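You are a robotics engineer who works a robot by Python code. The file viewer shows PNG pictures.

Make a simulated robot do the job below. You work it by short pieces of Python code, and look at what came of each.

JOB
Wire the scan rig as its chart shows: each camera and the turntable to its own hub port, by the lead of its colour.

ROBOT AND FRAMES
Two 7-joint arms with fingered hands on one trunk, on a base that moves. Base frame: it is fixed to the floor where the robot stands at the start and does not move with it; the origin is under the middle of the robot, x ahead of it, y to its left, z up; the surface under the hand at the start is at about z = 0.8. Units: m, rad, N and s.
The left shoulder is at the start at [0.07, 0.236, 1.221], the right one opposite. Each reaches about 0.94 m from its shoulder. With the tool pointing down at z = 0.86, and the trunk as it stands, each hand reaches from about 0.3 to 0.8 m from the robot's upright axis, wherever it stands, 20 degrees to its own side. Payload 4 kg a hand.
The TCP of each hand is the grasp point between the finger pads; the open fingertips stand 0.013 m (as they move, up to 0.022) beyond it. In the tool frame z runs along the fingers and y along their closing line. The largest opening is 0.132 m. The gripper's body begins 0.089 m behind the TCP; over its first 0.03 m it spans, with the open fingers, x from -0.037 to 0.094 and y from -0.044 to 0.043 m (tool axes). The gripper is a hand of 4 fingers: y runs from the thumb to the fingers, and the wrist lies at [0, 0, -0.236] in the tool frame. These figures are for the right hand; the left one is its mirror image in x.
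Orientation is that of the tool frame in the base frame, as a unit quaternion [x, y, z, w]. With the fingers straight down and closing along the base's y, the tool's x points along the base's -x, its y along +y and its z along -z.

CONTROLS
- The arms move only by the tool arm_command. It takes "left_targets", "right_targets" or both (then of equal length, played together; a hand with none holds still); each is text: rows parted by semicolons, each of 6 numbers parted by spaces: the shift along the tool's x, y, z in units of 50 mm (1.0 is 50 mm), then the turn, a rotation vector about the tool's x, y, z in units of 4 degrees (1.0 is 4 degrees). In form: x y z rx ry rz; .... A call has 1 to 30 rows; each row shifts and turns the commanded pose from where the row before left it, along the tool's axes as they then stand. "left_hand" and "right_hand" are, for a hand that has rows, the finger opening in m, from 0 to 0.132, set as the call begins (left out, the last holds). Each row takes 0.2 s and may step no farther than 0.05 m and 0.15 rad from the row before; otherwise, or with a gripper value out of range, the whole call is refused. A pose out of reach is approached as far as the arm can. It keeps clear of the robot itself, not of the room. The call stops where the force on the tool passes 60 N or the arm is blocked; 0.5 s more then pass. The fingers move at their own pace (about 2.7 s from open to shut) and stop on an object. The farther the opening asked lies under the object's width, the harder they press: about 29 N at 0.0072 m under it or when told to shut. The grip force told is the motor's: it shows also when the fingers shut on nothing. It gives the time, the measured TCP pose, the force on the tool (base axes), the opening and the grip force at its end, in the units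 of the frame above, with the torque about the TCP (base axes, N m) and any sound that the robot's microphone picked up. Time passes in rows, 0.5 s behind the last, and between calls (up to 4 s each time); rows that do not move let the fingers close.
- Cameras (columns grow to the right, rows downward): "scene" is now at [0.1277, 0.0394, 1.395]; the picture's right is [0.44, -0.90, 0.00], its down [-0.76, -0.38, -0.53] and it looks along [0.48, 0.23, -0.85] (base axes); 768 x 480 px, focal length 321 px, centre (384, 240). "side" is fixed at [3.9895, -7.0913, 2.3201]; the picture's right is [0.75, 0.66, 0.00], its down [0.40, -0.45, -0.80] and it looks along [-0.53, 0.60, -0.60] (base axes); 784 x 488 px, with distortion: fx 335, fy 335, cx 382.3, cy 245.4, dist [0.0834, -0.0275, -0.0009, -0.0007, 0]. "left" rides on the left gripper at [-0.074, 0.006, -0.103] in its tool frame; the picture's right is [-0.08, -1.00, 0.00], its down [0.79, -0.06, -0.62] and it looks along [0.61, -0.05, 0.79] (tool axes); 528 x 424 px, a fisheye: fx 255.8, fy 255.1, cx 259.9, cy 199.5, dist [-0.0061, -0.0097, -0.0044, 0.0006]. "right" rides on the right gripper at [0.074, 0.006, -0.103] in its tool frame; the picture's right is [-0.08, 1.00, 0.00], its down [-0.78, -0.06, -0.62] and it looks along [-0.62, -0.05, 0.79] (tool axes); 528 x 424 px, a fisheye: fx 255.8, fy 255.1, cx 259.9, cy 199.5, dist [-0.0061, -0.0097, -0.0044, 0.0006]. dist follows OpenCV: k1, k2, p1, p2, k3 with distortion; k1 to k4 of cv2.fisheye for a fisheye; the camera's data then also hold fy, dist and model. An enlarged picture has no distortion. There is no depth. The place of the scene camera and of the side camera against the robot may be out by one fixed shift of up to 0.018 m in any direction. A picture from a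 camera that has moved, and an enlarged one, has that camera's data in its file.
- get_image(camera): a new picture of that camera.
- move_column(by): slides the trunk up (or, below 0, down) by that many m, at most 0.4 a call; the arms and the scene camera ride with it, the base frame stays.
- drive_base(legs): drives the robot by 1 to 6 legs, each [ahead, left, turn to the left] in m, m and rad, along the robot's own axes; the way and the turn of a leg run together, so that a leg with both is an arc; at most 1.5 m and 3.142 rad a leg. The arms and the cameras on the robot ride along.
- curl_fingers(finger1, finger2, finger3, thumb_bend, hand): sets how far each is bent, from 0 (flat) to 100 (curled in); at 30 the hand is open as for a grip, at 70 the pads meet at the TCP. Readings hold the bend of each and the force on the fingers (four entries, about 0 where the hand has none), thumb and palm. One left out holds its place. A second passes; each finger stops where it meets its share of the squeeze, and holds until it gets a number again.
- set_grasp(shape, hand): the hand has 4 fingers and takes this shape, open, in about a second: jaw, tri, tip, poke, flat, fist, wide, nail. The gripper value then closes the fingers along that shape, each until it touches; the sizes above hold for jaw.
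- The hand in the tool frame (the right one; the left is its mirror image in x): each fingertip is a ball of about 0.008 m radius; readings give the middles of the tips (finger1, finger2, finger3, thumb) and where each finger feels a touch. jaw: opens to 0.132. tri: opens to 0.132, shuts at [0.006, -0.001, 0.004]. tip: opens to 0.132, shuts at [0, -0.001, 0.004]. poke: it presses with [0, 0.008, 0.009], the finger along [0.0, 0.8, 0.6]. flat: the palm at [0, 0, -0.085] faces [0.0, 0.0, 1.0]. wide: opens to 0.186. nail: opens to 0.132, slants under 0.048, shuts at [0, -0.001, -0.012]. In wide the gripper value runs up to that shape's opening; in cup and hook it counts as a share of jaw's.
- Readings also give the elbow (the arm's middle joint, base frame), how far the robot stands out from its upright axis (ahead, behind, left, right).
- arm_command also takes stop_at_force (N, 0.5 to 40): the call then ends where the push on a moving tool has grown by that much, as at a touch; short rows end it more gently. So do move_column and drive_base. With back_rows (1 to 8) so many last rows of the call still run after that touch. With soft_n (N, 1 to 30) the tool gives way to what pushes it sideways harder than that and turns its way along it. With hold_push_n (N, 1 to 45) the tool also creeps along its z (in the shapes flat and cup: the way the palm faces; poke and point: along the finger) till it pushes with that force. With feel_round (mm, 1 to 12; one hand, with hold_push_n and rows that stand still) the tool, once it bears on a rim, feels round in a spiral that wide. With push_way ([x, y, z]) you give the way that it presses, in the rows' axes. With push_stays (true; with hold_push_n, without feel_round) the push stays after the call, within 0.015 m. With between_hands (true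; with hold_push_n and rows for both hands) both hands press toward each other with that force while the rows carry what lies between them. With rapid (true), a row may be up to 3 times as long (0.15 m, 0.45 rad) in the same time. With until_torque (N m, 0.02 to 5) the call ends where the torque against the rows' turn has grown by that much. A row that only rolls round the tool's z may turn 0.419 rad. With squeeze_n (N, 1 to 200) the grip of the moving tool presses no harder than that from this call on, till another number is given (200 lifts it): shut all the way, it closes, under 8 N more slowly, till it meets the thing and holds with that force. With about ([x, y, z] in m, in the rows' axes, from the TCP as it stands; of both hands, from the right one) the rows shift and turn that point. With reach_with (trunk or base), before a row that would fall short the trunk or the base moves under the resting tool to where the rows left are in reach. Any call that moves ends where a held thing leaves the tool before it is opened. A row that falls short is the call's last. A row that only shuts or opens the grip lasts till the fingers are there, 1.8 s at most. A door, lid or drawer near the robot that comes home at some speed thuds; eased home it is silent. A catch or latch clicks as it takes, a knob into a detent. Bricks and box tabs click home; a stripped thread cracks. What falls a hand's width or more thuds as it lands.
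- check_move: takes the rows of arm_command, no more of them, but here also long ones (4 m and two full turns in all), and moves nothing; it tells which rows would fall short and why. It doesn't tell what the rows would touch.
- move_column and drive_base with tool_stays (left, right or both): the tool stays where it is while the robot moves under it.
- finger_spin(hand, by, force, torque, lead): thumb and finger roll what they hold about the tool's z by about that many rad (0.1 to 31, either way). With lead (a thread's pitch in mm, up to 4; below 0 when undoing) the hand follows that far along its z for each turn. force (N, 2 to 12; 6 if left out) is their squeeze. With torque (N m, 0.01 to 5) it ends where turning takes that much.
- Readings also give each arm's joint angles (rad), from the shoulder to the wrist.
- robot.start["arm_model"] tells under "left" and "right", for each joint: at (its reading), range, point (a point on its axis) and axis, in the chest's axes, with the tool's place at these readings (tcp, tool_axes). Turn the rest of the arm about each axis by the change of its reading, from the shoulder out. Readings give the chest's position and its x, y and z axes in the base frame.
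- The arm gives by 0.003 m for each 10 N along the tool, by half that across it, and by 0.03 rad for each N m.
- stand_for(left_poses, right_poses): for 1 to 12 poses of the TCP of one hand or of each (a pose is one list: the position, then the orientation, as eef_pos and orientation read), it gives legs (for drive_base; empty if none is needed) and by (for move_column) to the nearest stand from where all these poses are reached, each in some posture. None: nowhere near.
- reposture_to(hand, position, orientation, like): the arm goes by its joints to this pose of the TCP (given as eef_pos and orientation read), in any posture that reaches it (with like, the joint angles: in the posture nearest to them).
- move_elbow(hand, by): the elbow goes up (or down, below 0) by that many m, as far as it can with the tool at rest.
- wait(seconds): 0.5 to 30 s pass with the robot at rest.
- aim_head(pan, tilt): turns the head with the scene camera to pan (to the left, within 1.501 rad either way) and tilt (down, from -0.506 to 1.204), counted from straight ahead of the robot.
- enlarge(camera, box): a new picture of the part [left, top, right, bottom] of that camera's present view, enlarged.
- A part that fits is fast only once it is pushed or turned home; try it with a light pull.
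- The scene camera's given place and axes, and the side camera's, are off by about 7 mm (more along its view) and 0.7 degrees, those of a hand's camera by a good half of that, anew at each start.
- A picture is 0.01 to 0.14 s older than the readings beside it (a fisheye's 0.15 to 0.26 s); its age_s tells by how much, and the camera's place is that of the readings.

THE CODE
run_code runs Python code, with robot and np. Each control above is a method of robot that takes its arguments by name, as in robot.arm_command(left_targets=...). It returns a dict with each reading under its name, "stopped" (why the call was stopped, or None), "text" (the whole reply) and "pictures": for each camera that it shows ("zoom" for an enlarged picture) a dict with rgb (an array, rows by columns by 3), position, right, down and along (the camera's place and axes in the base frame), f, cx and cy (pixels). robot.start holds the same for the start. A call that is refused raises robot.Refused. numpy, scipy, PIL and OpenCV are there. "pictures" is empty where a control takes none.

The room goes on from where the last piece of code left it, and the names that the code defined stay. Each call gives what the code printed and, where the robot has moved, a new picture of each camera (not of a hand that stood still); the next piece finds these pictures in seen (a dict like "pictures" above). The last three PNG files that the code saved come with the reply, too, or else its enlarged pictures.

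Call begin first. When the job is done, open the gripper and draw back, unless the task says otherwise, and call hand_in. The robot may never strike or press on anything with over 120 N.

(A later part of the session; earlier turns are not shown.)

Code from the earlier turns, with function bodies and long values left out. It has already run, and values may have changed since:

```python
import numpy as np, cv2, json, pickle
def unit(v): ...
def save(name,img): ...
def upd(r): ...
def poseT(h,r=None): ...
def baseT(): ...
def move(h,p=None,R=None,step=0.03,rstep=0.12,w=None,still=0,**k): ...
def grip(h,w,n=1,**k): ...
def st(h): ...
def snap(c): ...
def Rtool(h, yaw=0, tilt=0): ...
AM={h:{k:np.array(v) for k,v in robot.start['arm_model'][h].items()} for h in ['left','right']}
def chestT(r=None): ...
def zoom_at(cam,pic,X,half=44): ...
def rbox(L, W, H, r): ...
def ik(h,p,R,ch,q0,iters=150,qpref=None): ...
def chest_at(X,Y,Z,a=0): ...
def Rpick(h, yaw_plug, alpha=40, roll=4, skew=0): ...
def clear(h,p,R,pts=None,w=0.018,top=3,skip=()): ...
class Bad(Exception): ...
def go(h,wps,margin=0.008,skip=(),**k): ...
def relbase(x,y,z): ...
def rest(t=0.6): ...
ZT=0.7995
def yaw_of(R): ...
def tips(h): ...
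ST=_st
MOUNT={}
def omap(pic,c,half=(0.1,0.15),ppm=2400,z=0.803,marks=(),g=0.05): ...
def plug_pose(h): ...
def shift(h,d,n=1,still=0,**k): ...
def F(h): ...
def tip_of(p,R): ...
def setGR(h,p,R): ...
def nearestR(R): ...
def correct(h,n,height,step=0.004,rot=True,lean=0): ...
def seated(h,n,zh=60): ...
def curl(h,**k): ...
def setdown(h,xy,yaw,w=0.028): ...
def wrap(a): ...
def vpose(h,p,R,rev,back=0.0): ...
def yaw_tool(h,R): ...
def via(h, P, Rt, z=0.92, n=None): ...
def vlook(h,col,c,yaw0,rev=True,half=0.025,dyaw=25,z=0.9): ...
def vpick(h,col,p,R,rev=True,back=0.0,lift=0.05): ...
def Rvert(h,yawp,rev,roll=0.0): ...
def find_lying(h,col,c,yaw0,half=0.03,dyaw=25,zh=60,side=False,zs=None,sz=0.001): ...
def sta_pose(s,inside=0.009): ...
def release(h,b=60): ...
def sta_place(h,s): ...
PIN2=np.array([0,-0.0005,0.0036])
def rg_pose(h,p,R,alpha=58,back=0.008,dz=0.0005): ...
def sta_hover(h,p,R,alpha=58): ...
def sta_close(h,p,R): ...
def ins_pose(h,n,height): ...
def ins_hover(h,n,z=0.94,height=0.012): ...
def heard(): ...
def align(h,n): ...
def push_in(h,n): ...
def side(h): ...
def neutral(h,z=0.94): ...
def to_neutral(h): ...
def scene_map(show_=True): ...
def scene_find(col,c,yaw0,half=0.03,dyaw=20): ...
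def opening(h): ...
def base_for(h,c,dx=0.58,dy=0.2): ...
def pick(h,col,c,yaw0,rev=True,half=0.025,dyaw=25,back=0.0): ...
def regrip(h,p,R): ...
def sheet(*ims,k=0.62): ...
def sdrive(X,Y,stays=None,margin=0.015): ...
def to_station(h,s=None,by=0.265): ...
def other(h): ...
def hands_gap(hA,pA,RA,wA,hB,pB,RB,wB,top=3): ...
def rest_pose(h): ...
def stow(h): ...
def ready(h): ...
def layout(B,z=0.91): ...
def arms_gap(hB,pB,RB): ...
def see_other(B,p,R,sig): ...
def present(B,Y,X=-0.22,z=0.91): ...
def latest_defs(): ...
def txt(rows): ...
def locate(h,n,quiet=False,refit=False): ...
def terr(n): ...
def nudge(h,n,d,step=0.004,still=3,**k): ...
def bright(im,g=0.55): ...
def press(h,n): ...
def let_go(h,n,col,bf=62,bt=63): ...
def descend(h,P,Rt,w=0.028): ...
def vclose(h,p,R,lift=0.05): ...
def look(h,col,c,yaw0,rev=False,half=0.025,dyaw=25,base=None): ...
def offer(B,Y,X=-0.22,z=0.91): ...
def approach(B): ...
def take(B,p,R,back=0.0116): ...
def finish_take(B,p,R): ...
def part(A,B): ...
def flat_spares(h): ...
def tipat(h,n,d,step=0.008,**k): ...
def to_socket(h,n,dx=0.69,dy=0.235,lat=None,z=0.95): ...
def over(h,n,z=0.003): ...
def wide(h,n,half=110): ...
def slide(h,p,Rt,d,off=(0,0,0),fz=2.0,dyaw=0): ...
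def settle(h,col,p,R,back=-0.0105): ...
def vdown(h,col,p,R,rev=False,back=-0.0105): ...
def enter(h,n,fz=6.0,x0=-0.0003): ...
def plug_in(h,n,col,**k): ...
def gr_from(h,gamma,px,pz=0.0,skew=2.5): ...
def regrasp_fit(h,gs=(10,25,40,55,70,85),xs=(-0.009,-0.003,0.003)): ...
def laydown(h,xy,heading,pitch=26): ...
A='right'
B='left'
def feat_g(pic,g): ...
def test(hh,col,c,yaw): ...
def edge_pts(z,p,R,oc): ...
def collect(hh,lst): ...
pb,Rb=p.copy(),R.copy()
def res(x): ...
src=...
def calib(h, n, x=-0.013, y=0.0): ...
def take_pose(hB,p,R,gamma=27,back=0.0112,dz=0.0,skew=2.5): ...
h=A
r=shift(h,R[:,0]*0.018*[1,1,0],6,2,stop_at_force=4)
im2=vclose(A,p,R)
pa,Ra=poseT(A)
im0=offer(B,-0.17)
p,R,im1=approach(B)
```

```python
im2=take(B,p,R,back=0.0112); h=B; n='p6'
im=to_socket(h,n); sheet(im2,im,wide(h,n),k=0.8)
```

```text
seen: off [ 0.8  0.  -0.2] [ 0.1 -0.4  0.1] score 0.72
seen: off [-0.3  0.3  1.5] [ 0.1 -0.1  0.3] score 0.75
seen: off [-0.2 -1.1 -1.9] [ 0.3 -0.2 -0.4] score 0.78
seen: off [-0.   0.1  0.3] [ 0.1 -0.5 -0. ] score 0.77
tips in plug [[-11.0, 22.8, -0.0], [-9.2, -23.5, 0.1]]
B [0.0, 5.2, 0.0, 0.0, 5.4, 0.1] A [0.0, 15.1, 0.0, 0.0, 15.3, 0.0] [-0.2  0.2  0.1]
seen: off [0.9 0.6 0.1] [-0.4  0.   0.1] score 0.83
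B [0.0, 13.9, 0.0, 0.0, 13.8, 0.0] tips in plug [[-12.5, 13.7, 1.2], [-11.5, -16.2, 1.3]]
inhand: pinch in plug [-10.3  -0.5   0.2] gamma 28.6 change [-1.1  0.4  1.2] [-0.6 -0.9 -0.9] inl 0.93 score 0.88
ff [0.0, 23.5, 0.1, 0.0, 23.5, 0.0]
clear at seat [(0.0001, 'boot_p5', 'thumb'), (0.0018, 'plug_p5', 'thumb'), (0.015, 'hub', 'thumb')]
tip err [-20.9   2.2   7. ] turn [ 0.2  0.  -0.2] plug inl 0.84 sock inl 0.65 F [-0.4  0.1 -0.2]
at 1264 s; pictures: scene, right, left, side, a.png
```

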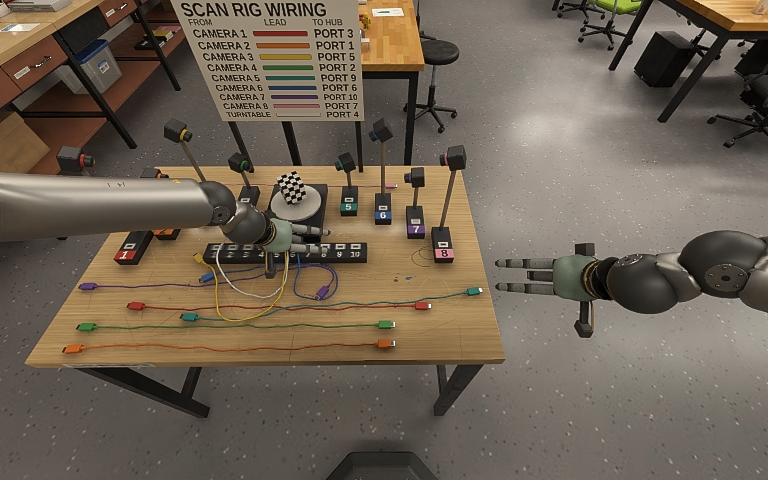

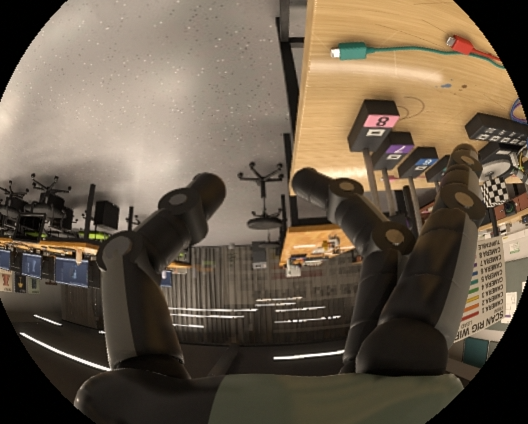

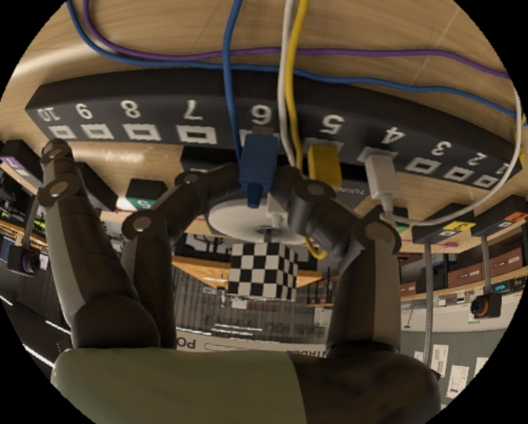

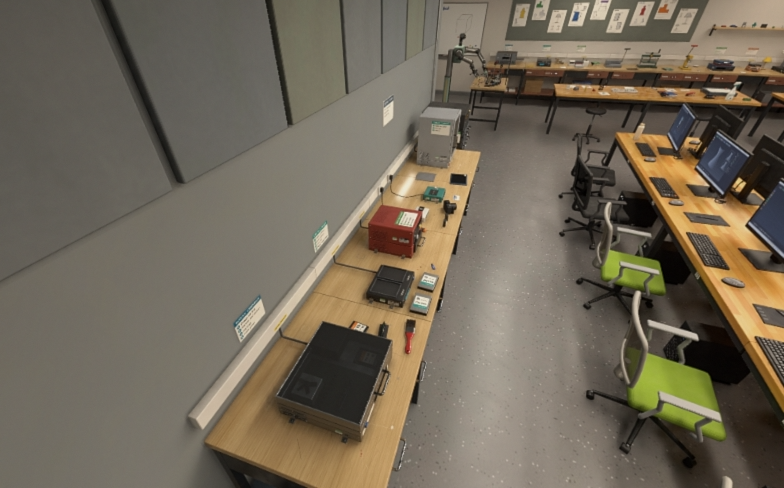

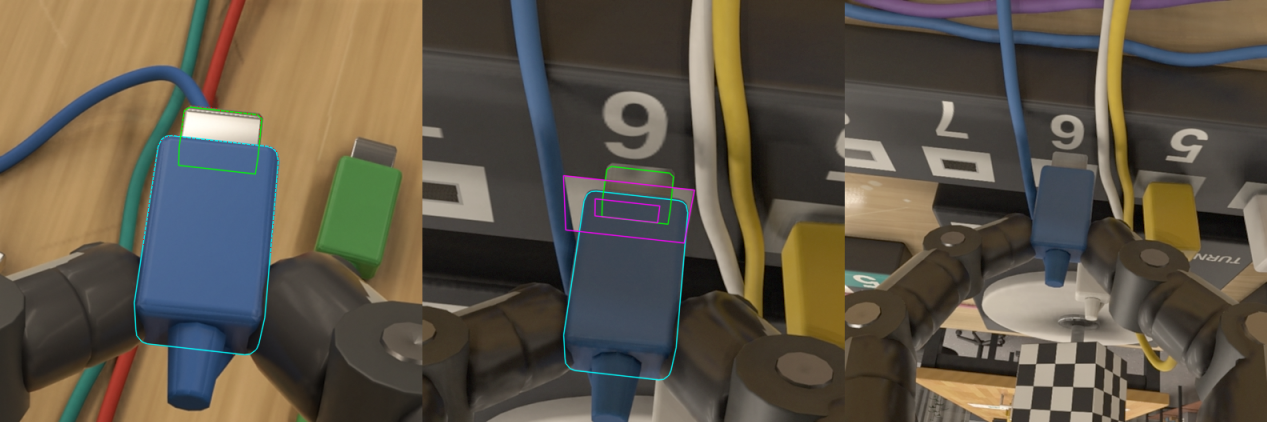

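```python
im1=calib(h,n); im2=over(h,n); sheet(im1,im2,k=0.9)
```

```text
touch [0.4, 0.1, 0.1, 1.3, 1.3, 1.6, 3.7] tip [-12.4  -0.   -0.1] -> along ray 0.5 mm
tip err [-12.2   0.7   1.9] turn [ 0.3 -0.1 -0.1] plug inl 0.77 sock inl 0.87 F [-0.  -0.  -0.2]
tip err [-0.6 -0.3  6.6] turn [ 0.2 -0.  -0.2] plug inl 0.49 sock inl 0.89 F [-0.   0.3 -0.5]
tip err [-0.5 -0.4  2.6] turn [ 0.4 -0.1 -0.1] plug inl 0.67 sock inl 0.87 F [0.2 0.1 0.1]
at 1279 s; pictures: scene, left, side, a.png
```

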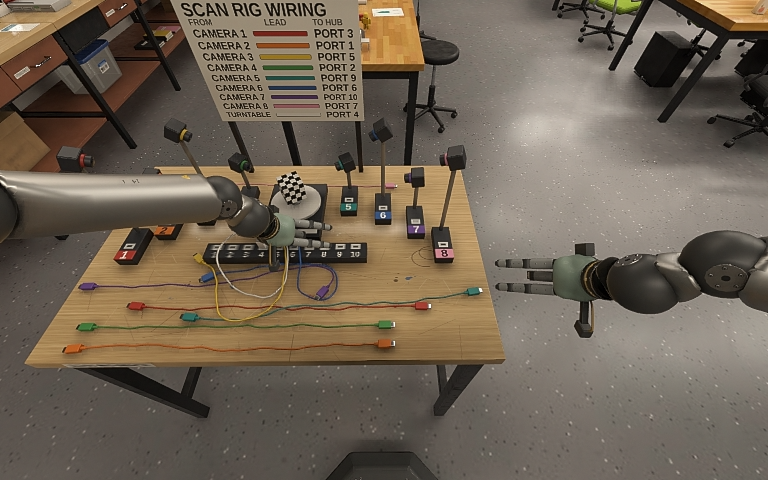

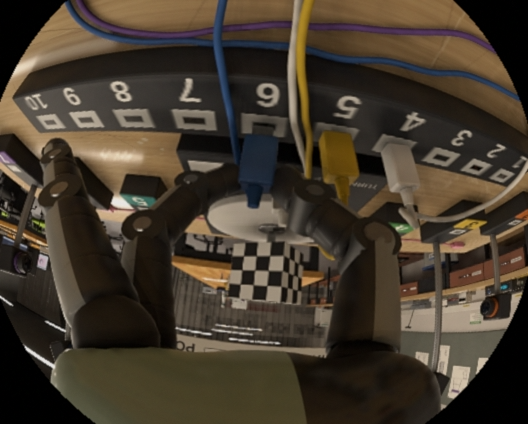

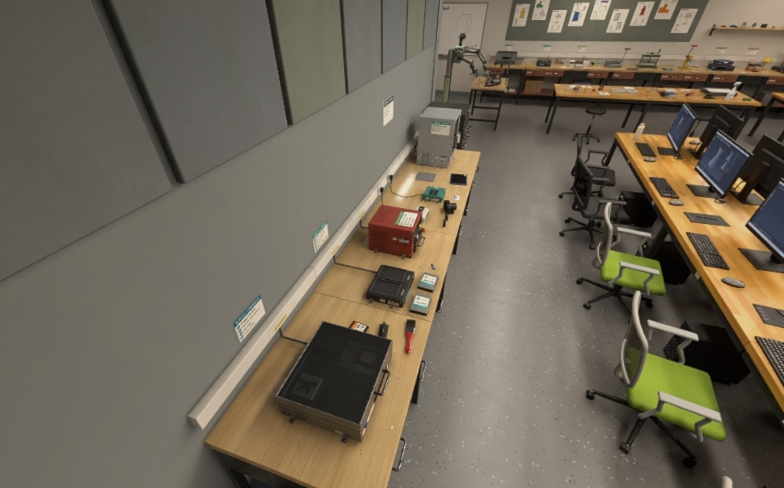

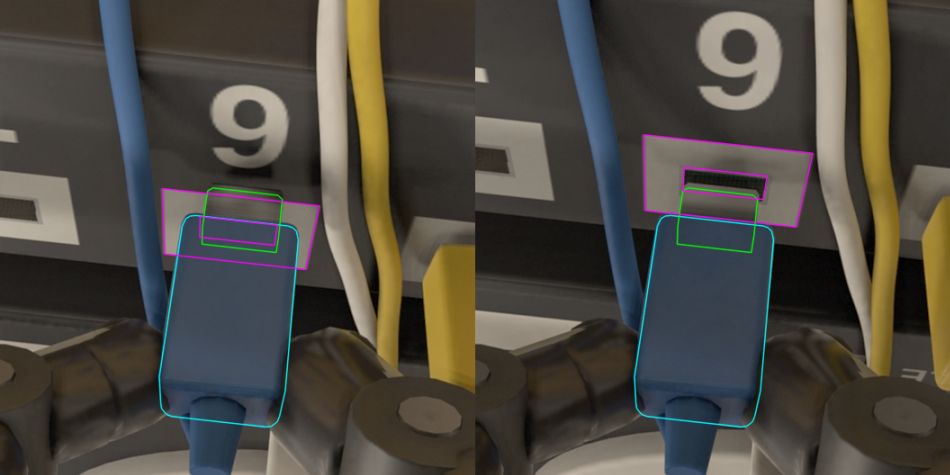

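```python
src='''
def enter(h,n,fz=8.0,x0=0.0001):
    nudge(h,n,[x0,0,0.0012]); rest(0.5); locate(h,n); e=terr(n)
    if abs(e[0]-x0)>0.0004 or abs(e[1])>0.0004: nudge(h,n,[x0,0,0.0008])
    log=[]
    for i in range(10):
        shift(h,[0,0,-0.001],1,2); f=F(h); log.append(round(float(f[2]),1))
        if f[2]>fz: break
    rest(0.5); print(log); im=locate(h,n,refit=True); e=terr(n)
    if not(e[2]<-0.0022 and abs(e[0])<0.0022 and abs(e[1])<0.0016): save('a',im); raise Bad('not surely in the slot')
    return im
def press(h,n):
    snapped=False; log=[]; top=0
    for i in range(16):
        lat=F(h)[:2]; c=np.clip(lat*0.00012,-0.0004,0.0004)*(np.abs(lat)>2.0)
        shift(h,[c[0],c[1],-0.001],1,2); f=F(h); log.append(round(float(f[2]),1))
        if heard(): snapped=True; log.append('snap')
        if f[2]>(14.0 if snapped else 17) or np.linalg.norm(f[:2])>9: break
        if not snapped and f[2]<top-2.0: log.append('slip?'); break
        top=max(top,f[2])
    print(log,'F',f.round(1)); rest(0.5); im=locate(h,n,refit=True); e=terr(n)
    if not snapped or e[2]>-0.007: save('a',im); raise Bad('not home')
    relax(h); return im
def relax(h):
    for i in range(10):
        f=F(h)
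        if f[2]<2.0: break
        shift(h,[0,0,np.clip(f[2]*0.0003,0.0007,0.003)],2,2)
        if i>=3 and F(h)[2]>f[2]-0.5: break
    print('relaxed',F(h).round(1))
'''
exec(src); open('lib45.py','w').write(src)
plug_in(h,n,'blue')
```

```text
tip err [0.3 0.6 1.2] turn [ 0.4 -0.1 -0.1] plug inl 0.70 sock inl 0.86 F [-0.1  0.4  0.1]
[-0.1, 0.8, 2.8, 3.2, 3.8, 4.7, 7.1, 7.5, 8.8]
tip err [ 0.2 -0.4 -4.5] turn [0.4 0.6 0.3] plug inl 0.82 sock inl 0.86 F [0.7 0.8 8.1]
  > heard: snap
[9.5, 10.9, 8.3, 'snap', 8.0, 9.1, 11.0, 13.7, 13.1, 15.2] F [-1.4  1.3 15.2]
tip err [ 0.8 -0.3 -9.4] turn [-0.3  0.7  0.3] plug inl 0.82 sock inl 0.84 F [-1.4  1.8 15.2]
relaxed [1.7 1.1 2.3]
released ff [0.0, 0.1, 0.0, 0.1, 2.4, 0.0] open 0.0259 F [-0.2 -1.1  0.7]
[0.9 0.6 0.3] [-0.2 -0.  -0. ]
seated p6 gap mm 0.17 inl 0.85 0.84
at 1308 s; pictures: scene, left, side, a.png
```

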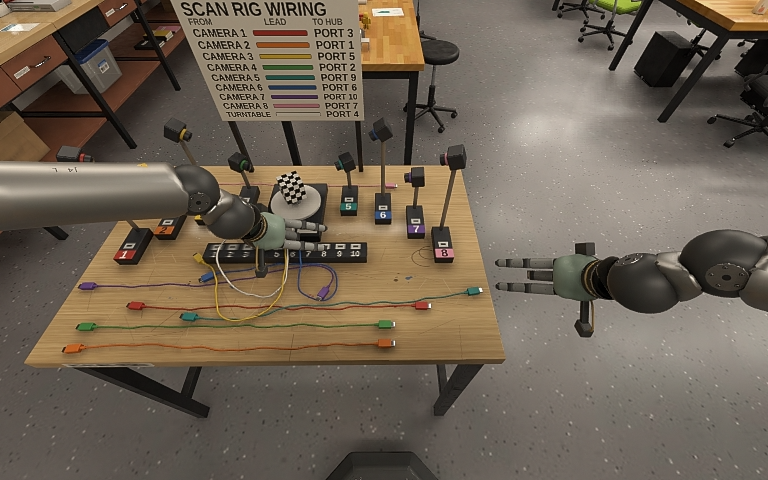

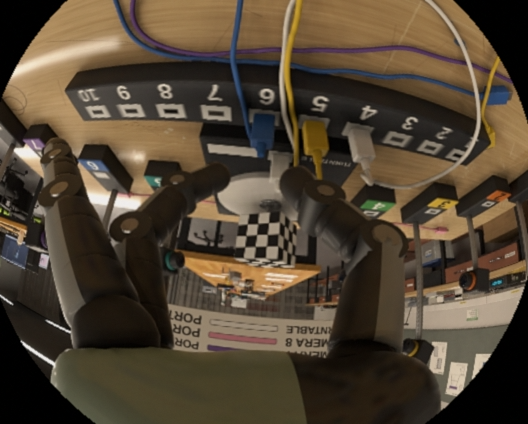

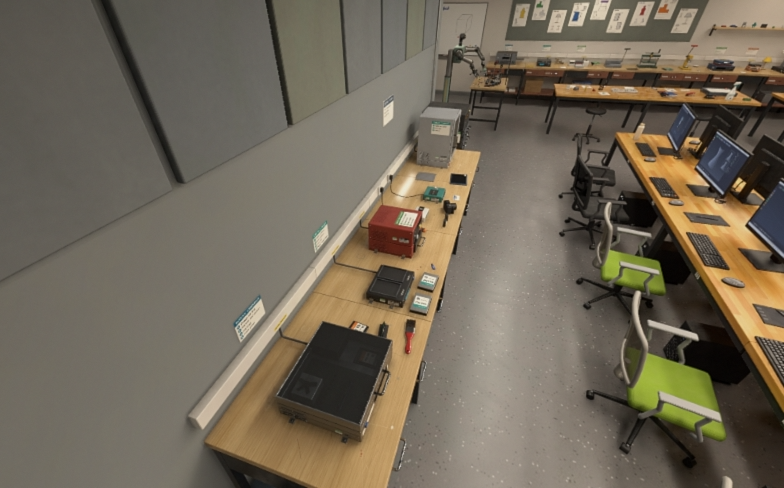

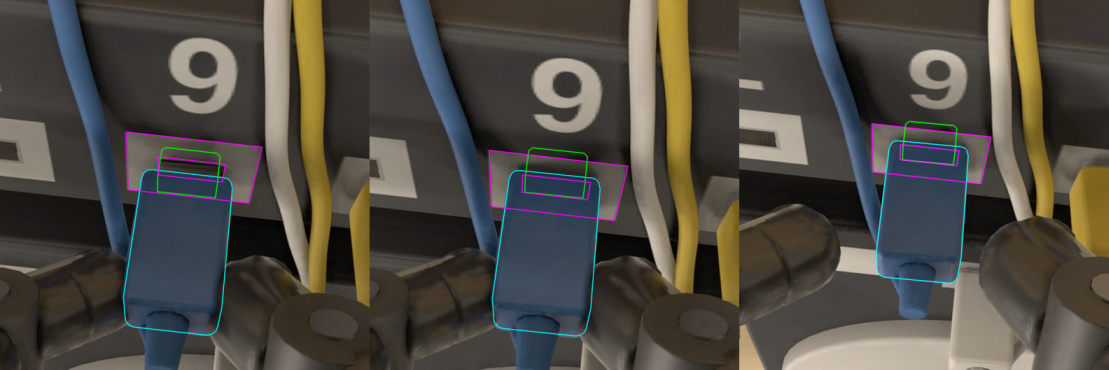

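```python
stow('left'); sdrive(-0.18,0.03); rest(); im=scene_map(); print(AM['right']['range'],AM['left']['range'][6])
save('map',omap(ST['pics'][0],[0.46,0.22],(0.2,0.3),1700,0.806,g=0.05)); save('b',omap(ST['pics'][1],[0.46,-0.18],(0.2,0.3),1700,0.806,g=0.05))
```

```text
scene loc inl 0.98
[[-1.1519  2.9671]
 [-0.4014  2.5656]
 [-2.5656  2.5656]
 [ 0.0349  2.5133]
 [-1.4661  1.4661]
 [-2.0071  2.0071]
 [-3.002   3.002 ]] [-3.002  3.002]
at 1313 s; pictures: scene, right, left, side, map.png, b.png
```

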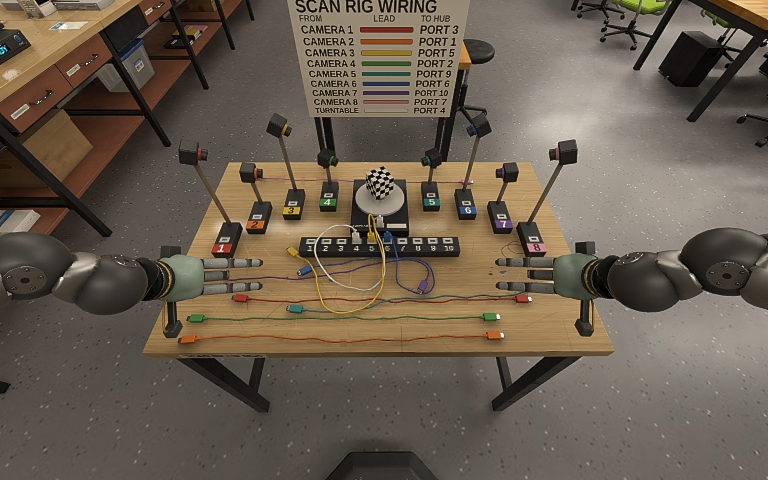

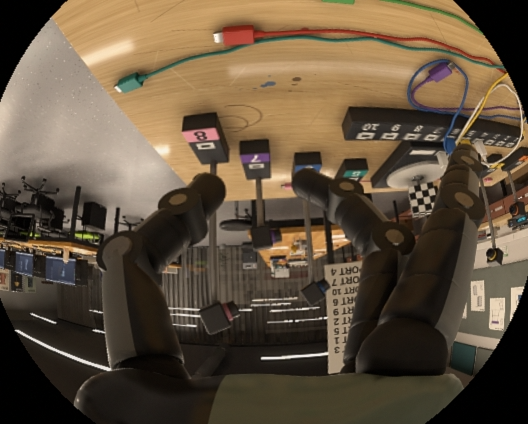

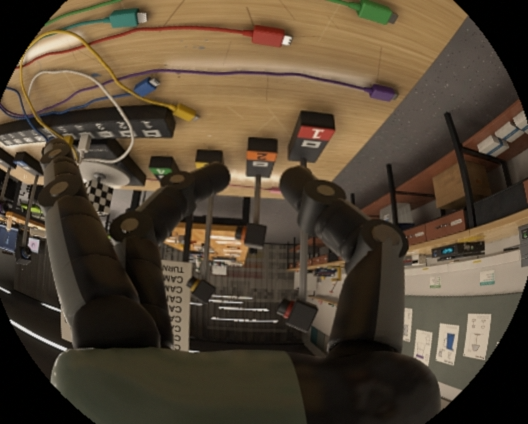

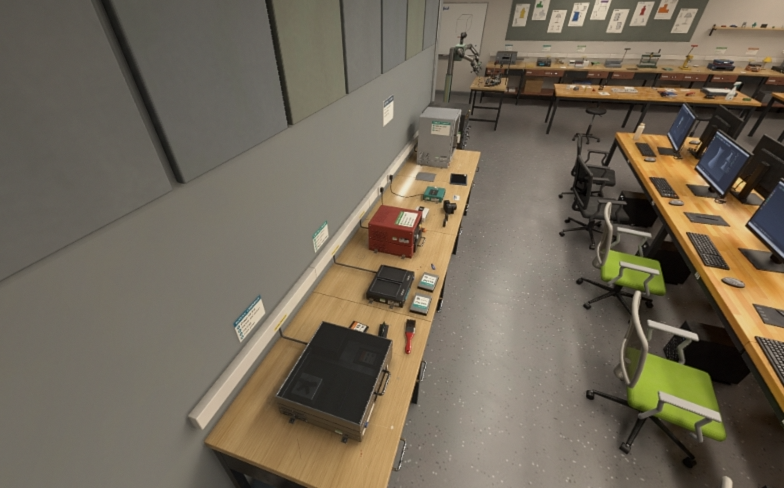

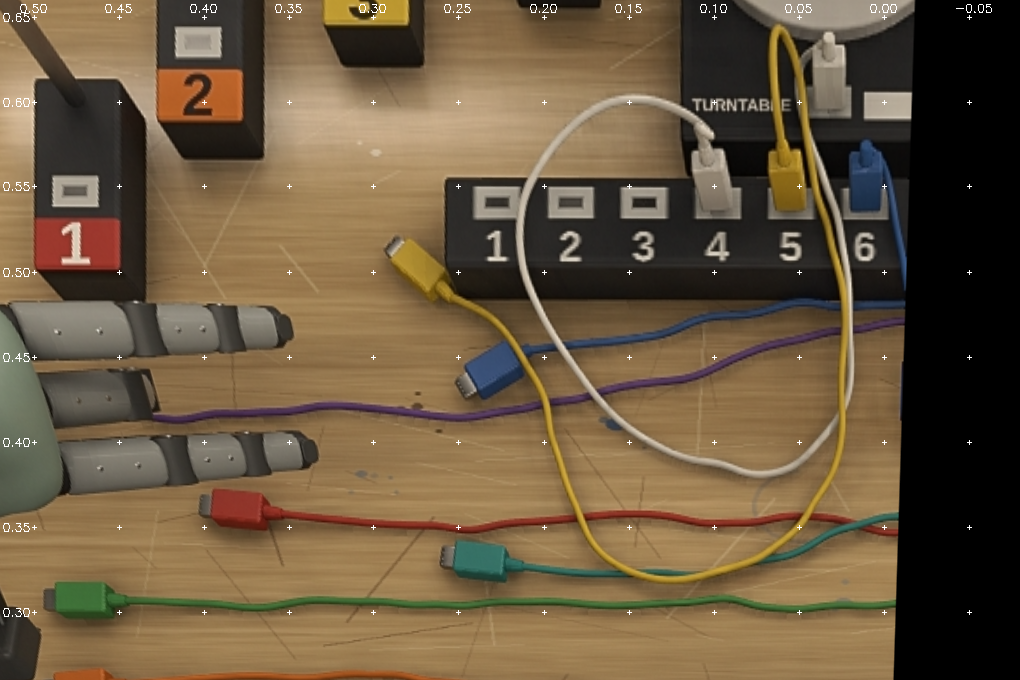

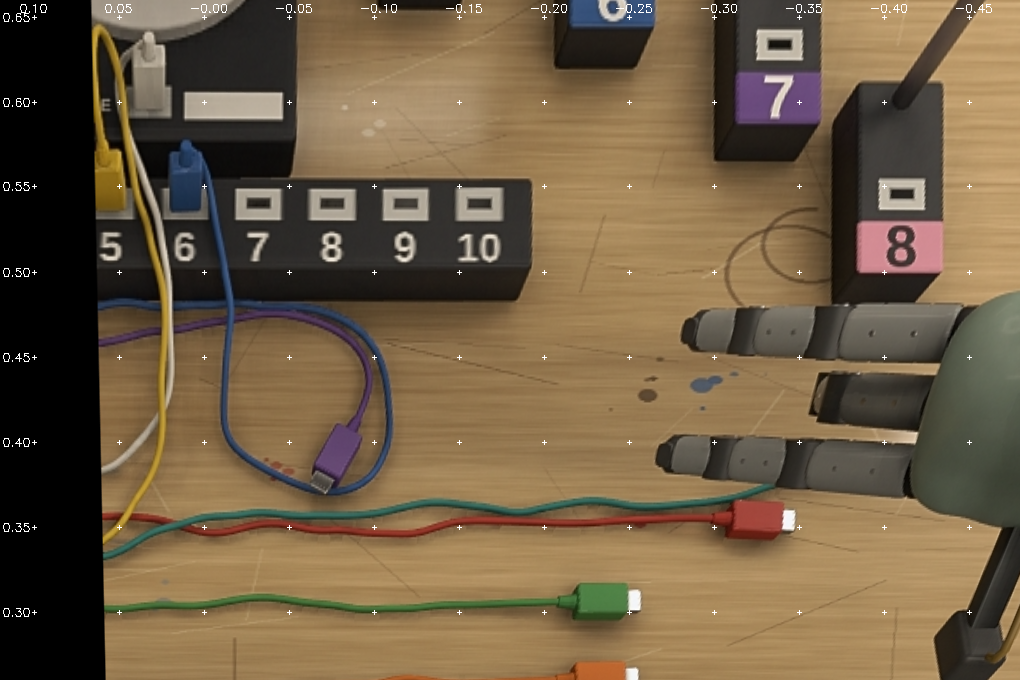

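```python
A='right';B='left';h=A
ready(A); sdrive(*base_for(A,(0.50,0.29)))
upd(robot.set_grasp(shape='tip',hand=A)); 
go(A,via(A,np.array([0.505,0.29,0.88]),Rtool(A,-90,0),0.93),w=0.028); rest()
p,R,im=find_lying(A,'yellow',(0.502,0.277),40,0.02,20); save('a',im)
TCl=np.array([0,-0.0005,0.004]); out=[]
for yw in range(-130,-40,10):
    for tl in(-20,-10,0,10):
        Rt=Rtool(A,yw,tl); P=np.array([0.529,0.272,ZT+0.014])-Rt@TCl; out.append((clear(A,P,Rt,w=0.0,top=1,skip=('table',))[0],yw,tl))
for o in sorted(out,reverse=True)[:8]: print(o)
```

```text
yellow p [0.5032 0.275  0.8075] yaw 49.0 inl 0.93 score 0.80
((0.0066, 'hub', 'finger'), -110, -10)
((0.0061, 'hub', 'finger'), -120, 10)
((0.0052, 'hub', 'finger'), -110, -20)
((0.0048, 'hub', 'finger'), -120, 0)
((0.0033, 'stand3', 'spare'), -110, 0)
((0.0032, 'hub', 'finger'), -120, -10)
((0.0029, 'hub', 'finger'), -130, 10)
((0.0015, 'hub', 'finger'), -120, -20)
at 1323 s; pictures: scene, right, left, side, a.png
```

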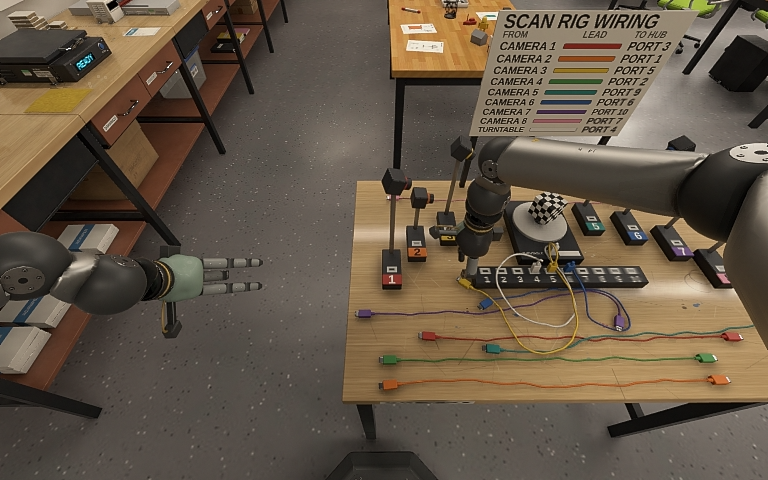

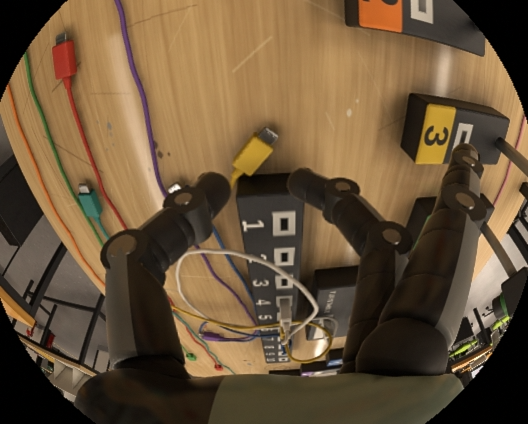

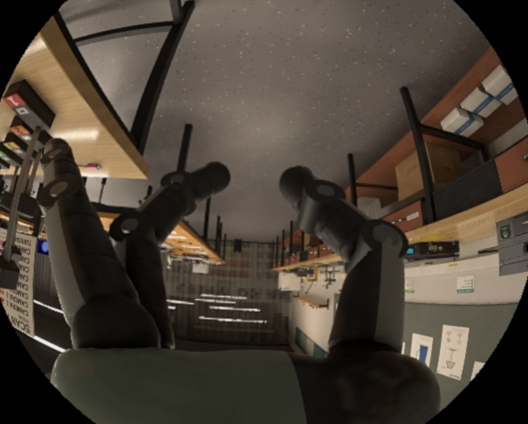

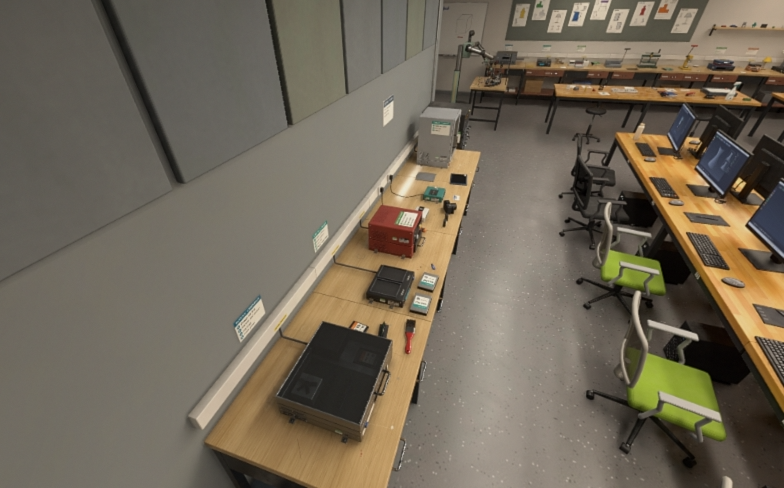

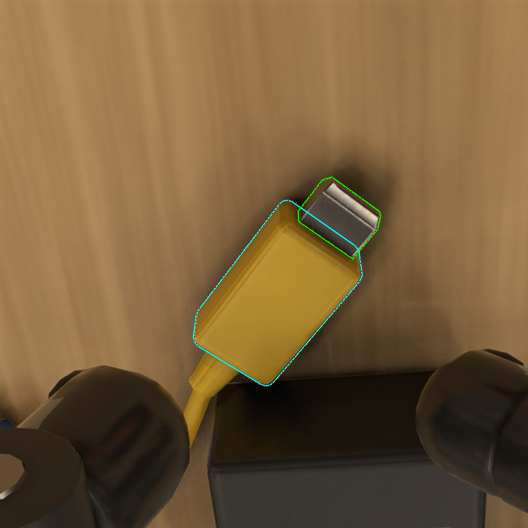

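```python
Rt=Rtool(A,-108,-5); grip(A,0.036,4); T=np.array(ST['r'][A+'_fingertips'])
P=np.array([0.530,0.276,ZT+0.0125])-Rt@T[1]; print(clear(A,P,Rt,w=opening(A),top=3,skip=('table',)),(T@Rt.T+P).round(4), ((T@Rt.T+P)[[1,3]]-p)@R)
go(A,[(P+[0,0,0.03],Rt)],margin=0.002); r=move(A,P,Rt,step=0.005,still=2,stop_at_force=2.5); print(r['stopped'],F(A).round(1))
if not r['stopped']:
    for d in[(-0.012,0.004),(-0.012,0.006),(-0.008,0.002)]:
        r=shift(A,[d[0],d[1],0],4,2,stop_at_force=3); print(r['stopped'],F(A).round(1))
        if r['stopped']: break
    shift(A,[0.006,0,0.004],2,1); shift(A,[0,0,0.04],4,2); rest(0.5)
    p,R,im=find_lying(A,'yellow',(0.485,0.282),85,0.025,40); save('a',im)
```

```text
[(0.0072, 'stand3', 'spare'), (0.011, 'hub', 'finger'), (0.0573, 'stand4', 'spare')] [[0.6091 0.2736 0.8304]
 [0.53   0.276  0.812 ]
 [0.594  0.2286 0.8265]
 [0.4788 0.293  0.8122]] [[ 0.0183 -0.0195  0.005 ]
 [-0.0025  0.0304  0.0041]]
None [-0.4 -0.1  0.2]
None [ 0.5 -0.1 -0. ]
None [ 0.1  0.3 -0.1]
None [0.1 0.  0.4]
yellow p [0.48   0.283  0.8066] yaw 83.4 inl 0.84 score 0.78
at 1335 s; pictures: scene, right, side, a.png
```

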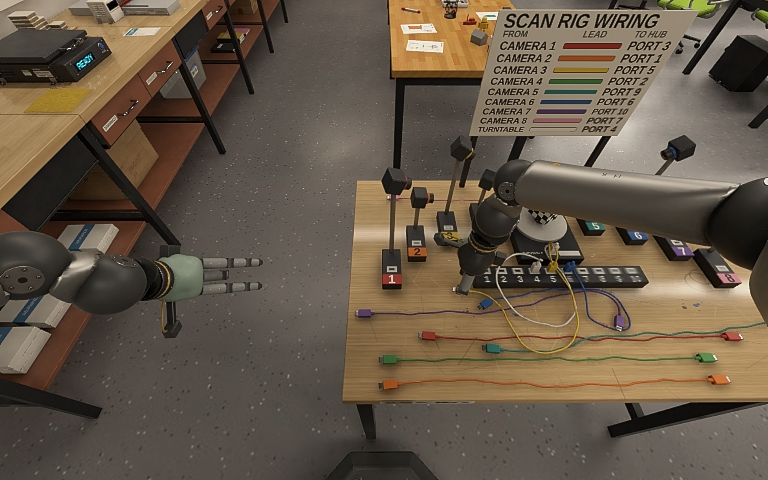

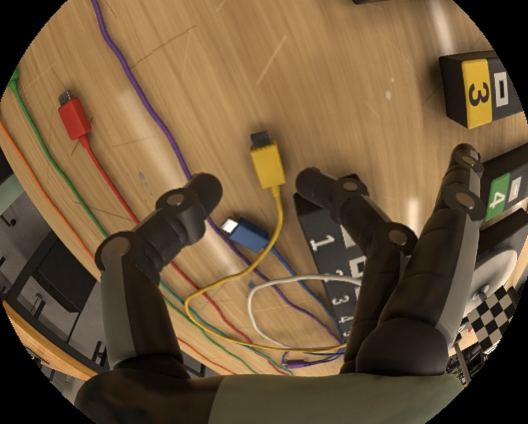

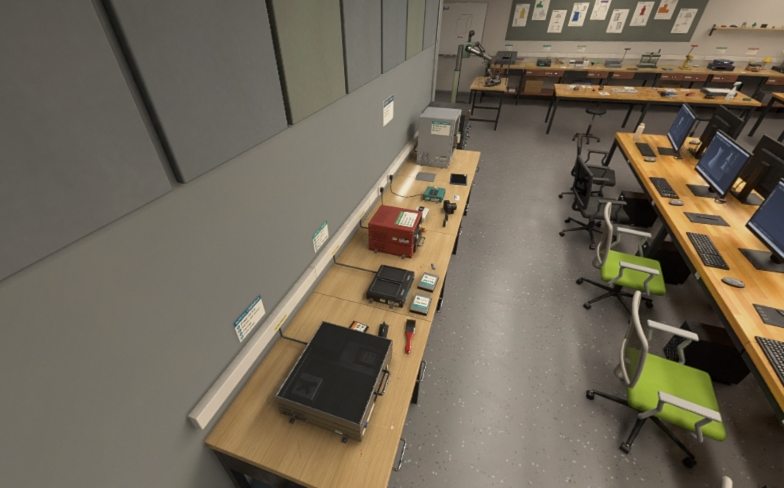

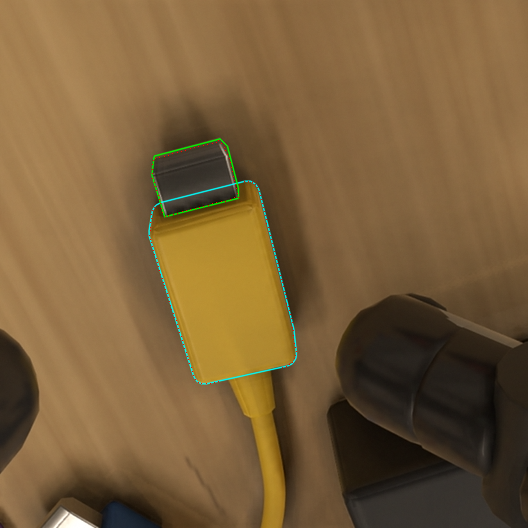

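```python
col='yellow'
p,R,im=vlook(A,col,p,yaw_of(R),False,0.01,10,z=0.86)
p,R,im1=vdown(A,col,p,R,back=-0.0108); im2=vclose(A,p,R); sheet(im1,im2,k=0.8)
```

```text
yellow p [0.4803 0.2843 0.8073] yaw 83.4 inl 0.93 score 0.83
yellow p [0.48   0.2836 0.806 ] yaw 83.1 inl 0.96 score 0.83
yellow p [0.4807 0.2838 0.8057] yaw 83.1 inl 0.93 score 0.84
yellow p [0.4811 0.2835 0.8066] yaw 83.1 inl 0.92 score 0.84
yellow p [0.4806 0.2841 0.8058] yaw 83.2 inl 0.88 score 0.83
down: heights [ 9.5 12.6] ff [0.0, 0.6, 0.0, 0.1, 5.3, 0.0] F [-0.  -0.6  6.1] tips in plug [[10.4, -22.0, 3.3], [10.7, 24.2, 6.4]]
inhand: pinch in plug [11.4  0.3  3.3] gamma 89.8 change [-0.5  1.4  0.5] [1.7 0.1 0.9] inl 0.93 score 0.87
inhand: pinch in plug [11.2  0.5  2.8] gamma 90.4 change [ 0.2 -0.1  0.4] [ 0.5 -0.6 -0.4] inl 0.88 score 0.81
ff [0.0, 14.4, 0.0, 0.0, 14.6, 0.1] open 0.0122 F [-0.3  0.1 -0.2]
at 1356 s; pictures: scene, right, side, a.png
```

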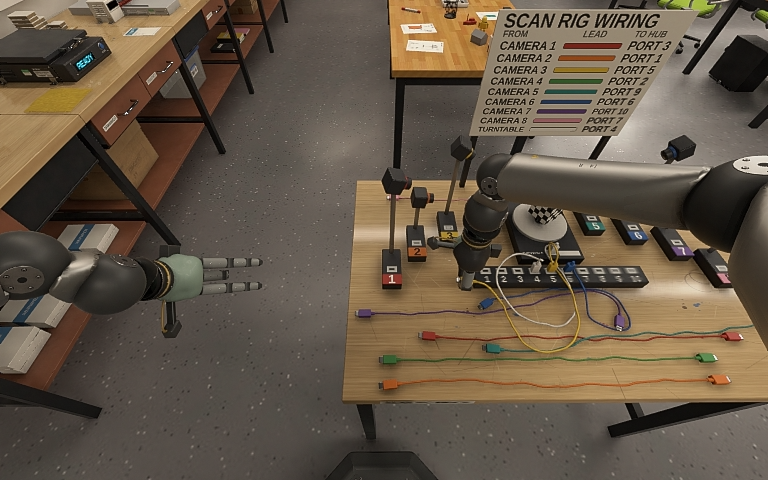

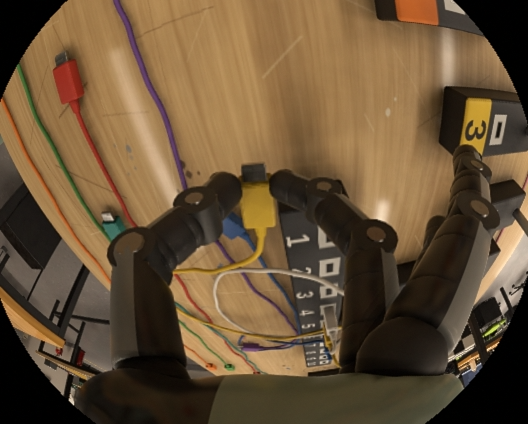

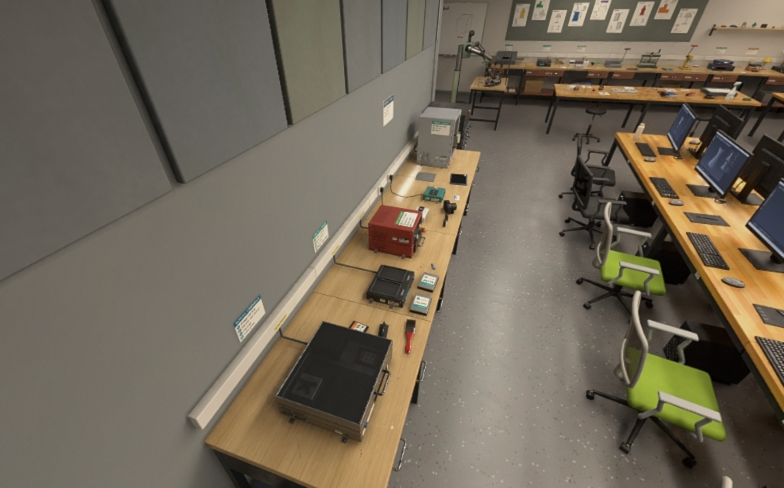

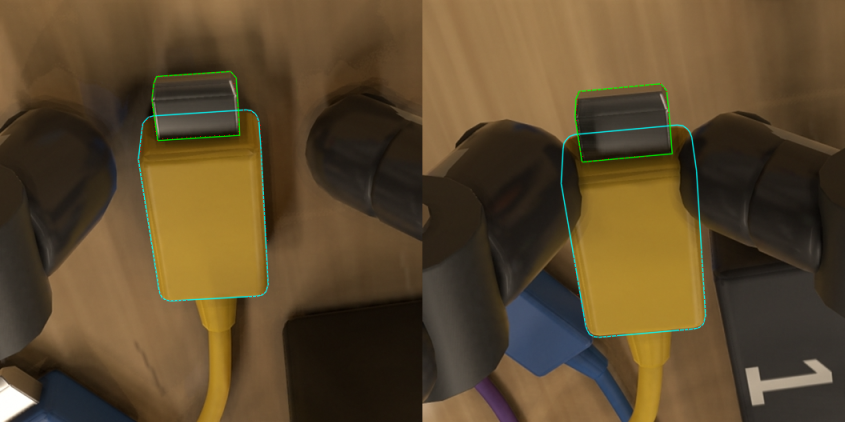

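```python
pa,Ra=poseT(A); go(A,[(np.r_[pa[:2],0.92],Ra),(np.r_[pa[0]-0.05,pa[1]+0.02,0.96],Ra)])
im0=offer(B,0.22,z=0.94); p,R,im1=approach(B); im2=take(B,p,R,back=0.0110); sheet(im1,im2,k=0.7)
```

```text
inhand: pinch in plug [11.   0.6  2.6] gamma 92.2 change [ 0.3 -0.2 -0.1] [-0.4 -1.8  0.1] inl 0.90 score 0.81
[(('finger', 'thumb'), 0.0047), (('thumb', 'finger'), 0.0063), (('palm', 'cam'), 0.022), (('thumb', 'thumb'), 0.0235)]
seen: off [-0.4  2.9 -0.2] [0.6 0.6 0.5] score 0.82
seen: off [ 2.1  0.5 -1.5] [-0.3  0.2 -0.4] score 0.84
seen: off [-1.7  0.5  1.6] [ 0.1 -0.4 -0.3] score 0.86
seen: off [ 0.8 -0.6 -0.8] [-0.1  0.4  0. ] score 0.83
seen: off [-0.8  0.2 -0.1] [-0.2 -0.  -0. ] score 0.86
tips in plug [[-10.7, 22.4, -0.0], [-10.2, -24.6, 0.3]]
B [0.0, 4.2, 0.0, 0.1, 5.1, 0.0] A [0.0, 14.2, 0.0, 0.0, 15.0, 0.0] [-0.4 -0.5  0.2]
seen: off [-0.4  0.5  0.2] [ 0.6  0.1 -1. ] score 0.81
B [0.0, 12.2, 0.0, 0.0, 13.5, 0.0] tips in plug [[-11.3, 14.5, -0.2], [-12.0, -15.3, 0.5]]
inhand: pinch in plug [-9.8 -1.3 -0.6] gamma 27.8 change [-0.4  0.6  0.6] [-0.9 -1.   1.1] inl 0.89 score 0.83
ff [0.0, 21.4, 0.0, 0.1, 21.5, 0.0]
at 1402 s; pictures: scene, right, left, side, a.png
```

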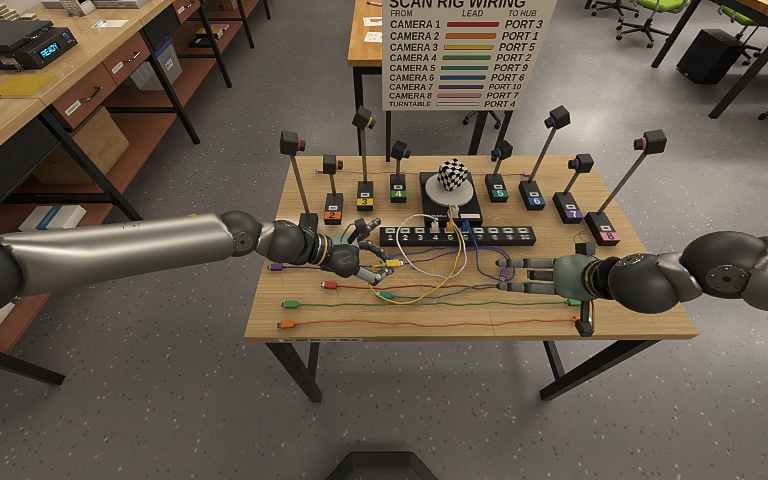

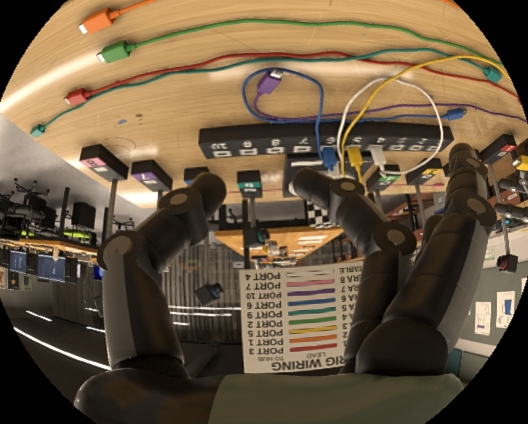

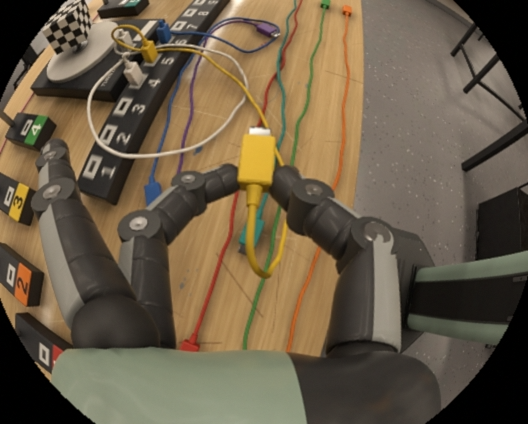

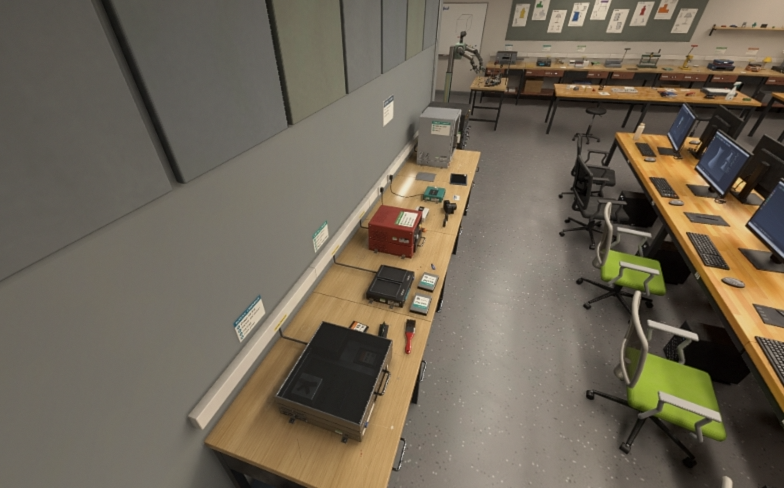

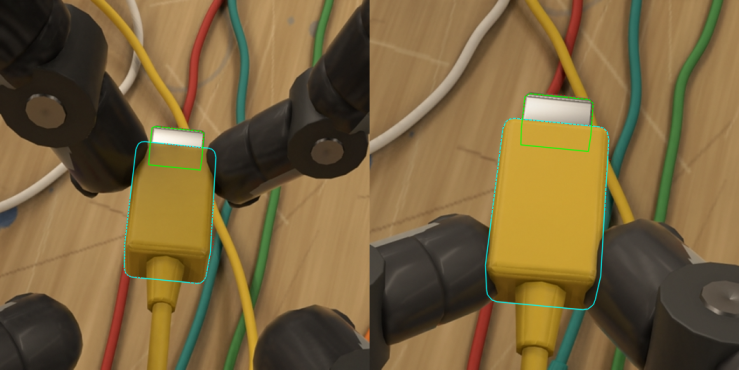

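```python
h=B;n='c3'
P,Rt=ins_pose(h,n,0.0); print('seat',clear(h,P-[0,0,0.009],Rt,w=opening(h),top=4)); print(ST['r']['chest position'],baseT()); st(h)
bx,by=-0.07,0.03
ch=chest_at(*(chestT()[0][:2]-baseT()[:2]+[bx,by]),chestT()[0][2])
for dz in(0,0.08):
    ch=(np.r_[chestT()[0][:2]-baseT()[:2]+[bx,by],chestT()[0][2]+dz],chestT()[1]); q=np.array(ST['r'][h+'_joint angles'])
    for pp,RR in[((0.48,0.18,1.05),Rtool(h,0,45)),((0.50,0.15,1.22),Rtool(h,0,60)),((0.60,0.21,1.20),Rtool(h,0,55)),((0.61,0.25,1.0),Rtool(h,0,35)),(P,Rt)]:
        q,e,m,pts=ik(h,np.array(pp),RR,ch,q,60); print(dz,np.round(pp,2),q.round(2),'%.4f'%e,clear(h,np.array(pp),RR,pts,0.013,1))
```

```text
seat [(-0.0041, 'head2', 'thumb'), (0.015, 'stand3', 'thumb'), (0.0273, 'stand4', 'spare'), (0.0307, 'pole2', 'thumb')]
[-0.2969, 0.1483, 1.3611] [-0.2199  0.2521 -0.0047]
left p [0.3303 0.2356 0.944 ] z [ 0.1738 -0.7925 -0.5846] y [0.9783 0.2072 0.0099] w 0.1057 gf 21.5 F [-0.1  0.2 -0.1] q [1.189, 0.707, -1.756, 1.665, -0.316, 0.134, 2.606] elb [0.12 0.69 1.25]
0 [0.48 0.18 1.05] [ 1.78  0.61 -2.07  2.24 -1.17 -0.88  1.58] 0.0000 [(0.1698, 'boot_p4', 'spare')]
0 [0.5  0.15 1.22] [ 2.34  0.33 -2.22  2.37 -1.22 -0.71  2.01] 0.0000 [(0.2332, 'head3', 'thumb')]
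0 [0.6  0.21 1.2 ] [ 1.88  0.78 -1.81  2.04 -1.1  -0.72  1.14] 0.0000 [(0.1319, 'head3', 'thumb')]
0 [0.61 0.25 1.  ] [ 1.36  0.78 -1.58  1.67 -0.97 -0.61  0.71] 0.0000 [(0.0723, 'head2', 'thumb')]
0 [0.67 0.3  0.87] [ 1.07  0.6  -1.35  1.05 -0.79 -0.4   0.19] 0.0000 [(-0.0089, 'head2', 'thumb')]
0.08 [0.48 0.18 1.05] [ 1.08  0.8  -1.53  2.11 -0.93 -1.17  0.86] 0.0000 [(0.1698, 'boot_p4', 'spare')]
0.08 [0.5  0.15 1.22] [ 2.12  0.23 -2.31  2.31 -1.27 -0.92  2.13] 0.0000 [(0.2332, 'head3', 'thumb')]
0.08 [0.6  0.21 1.2 ] [ 1.47  0.83 -1.57  2.   -0.96 -0.94  0.86] 0.0000 [(0.1319, 'head3', 'thumb')]
0.08 [0.61 0.25 1.  ] [ 1.05  0.74 -1.37  1.55 -0.8  -0.72  0.42] 0.0000 [(0.0723, 'head2', 'thumb')]
0.08 [0.67 0.3  0.87] [ 0.94  0.46 -1.26  0.77 -0.63 -0.36 -0.05] 0.0000 [(-0.0089, 'head2', 'thumb')]
at 1402 s; pictures: none, as the robot has not moved
```

```python
go(h,[(relbase(0.56,0.02,0.99),Rtool(h,-30,45))]); sdrive(-0.07,0.03)
go(h,[(np.array([0.48,0.16,1.08]),Rtool(h,0,45)),(np.array([0.53,0.14,1.2]),Rtool(h,0,58))],step=0.02,stop_at_force=3); rest(); st(h)
sc=snap('scene'); save('a',zoom_at('scene',sc,[0.55,0.15,0.9],(160,100))['rgb'])
```

```text
left p [0.5319 0.1414 1.2007] z [ 0.8501  0.0005 -0.5266] y [ 0.0022 -1.      0.0026] w 0.1057 gf 21.5 F [-0.   0.  -0.5] q [2.155, 0.382, -2.105, 2.227, -1.248, -0.74, 1.838] elb [0.28 0.38 1.53]
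at 1421 s; pictures: scene, right, left, side, a.png
```

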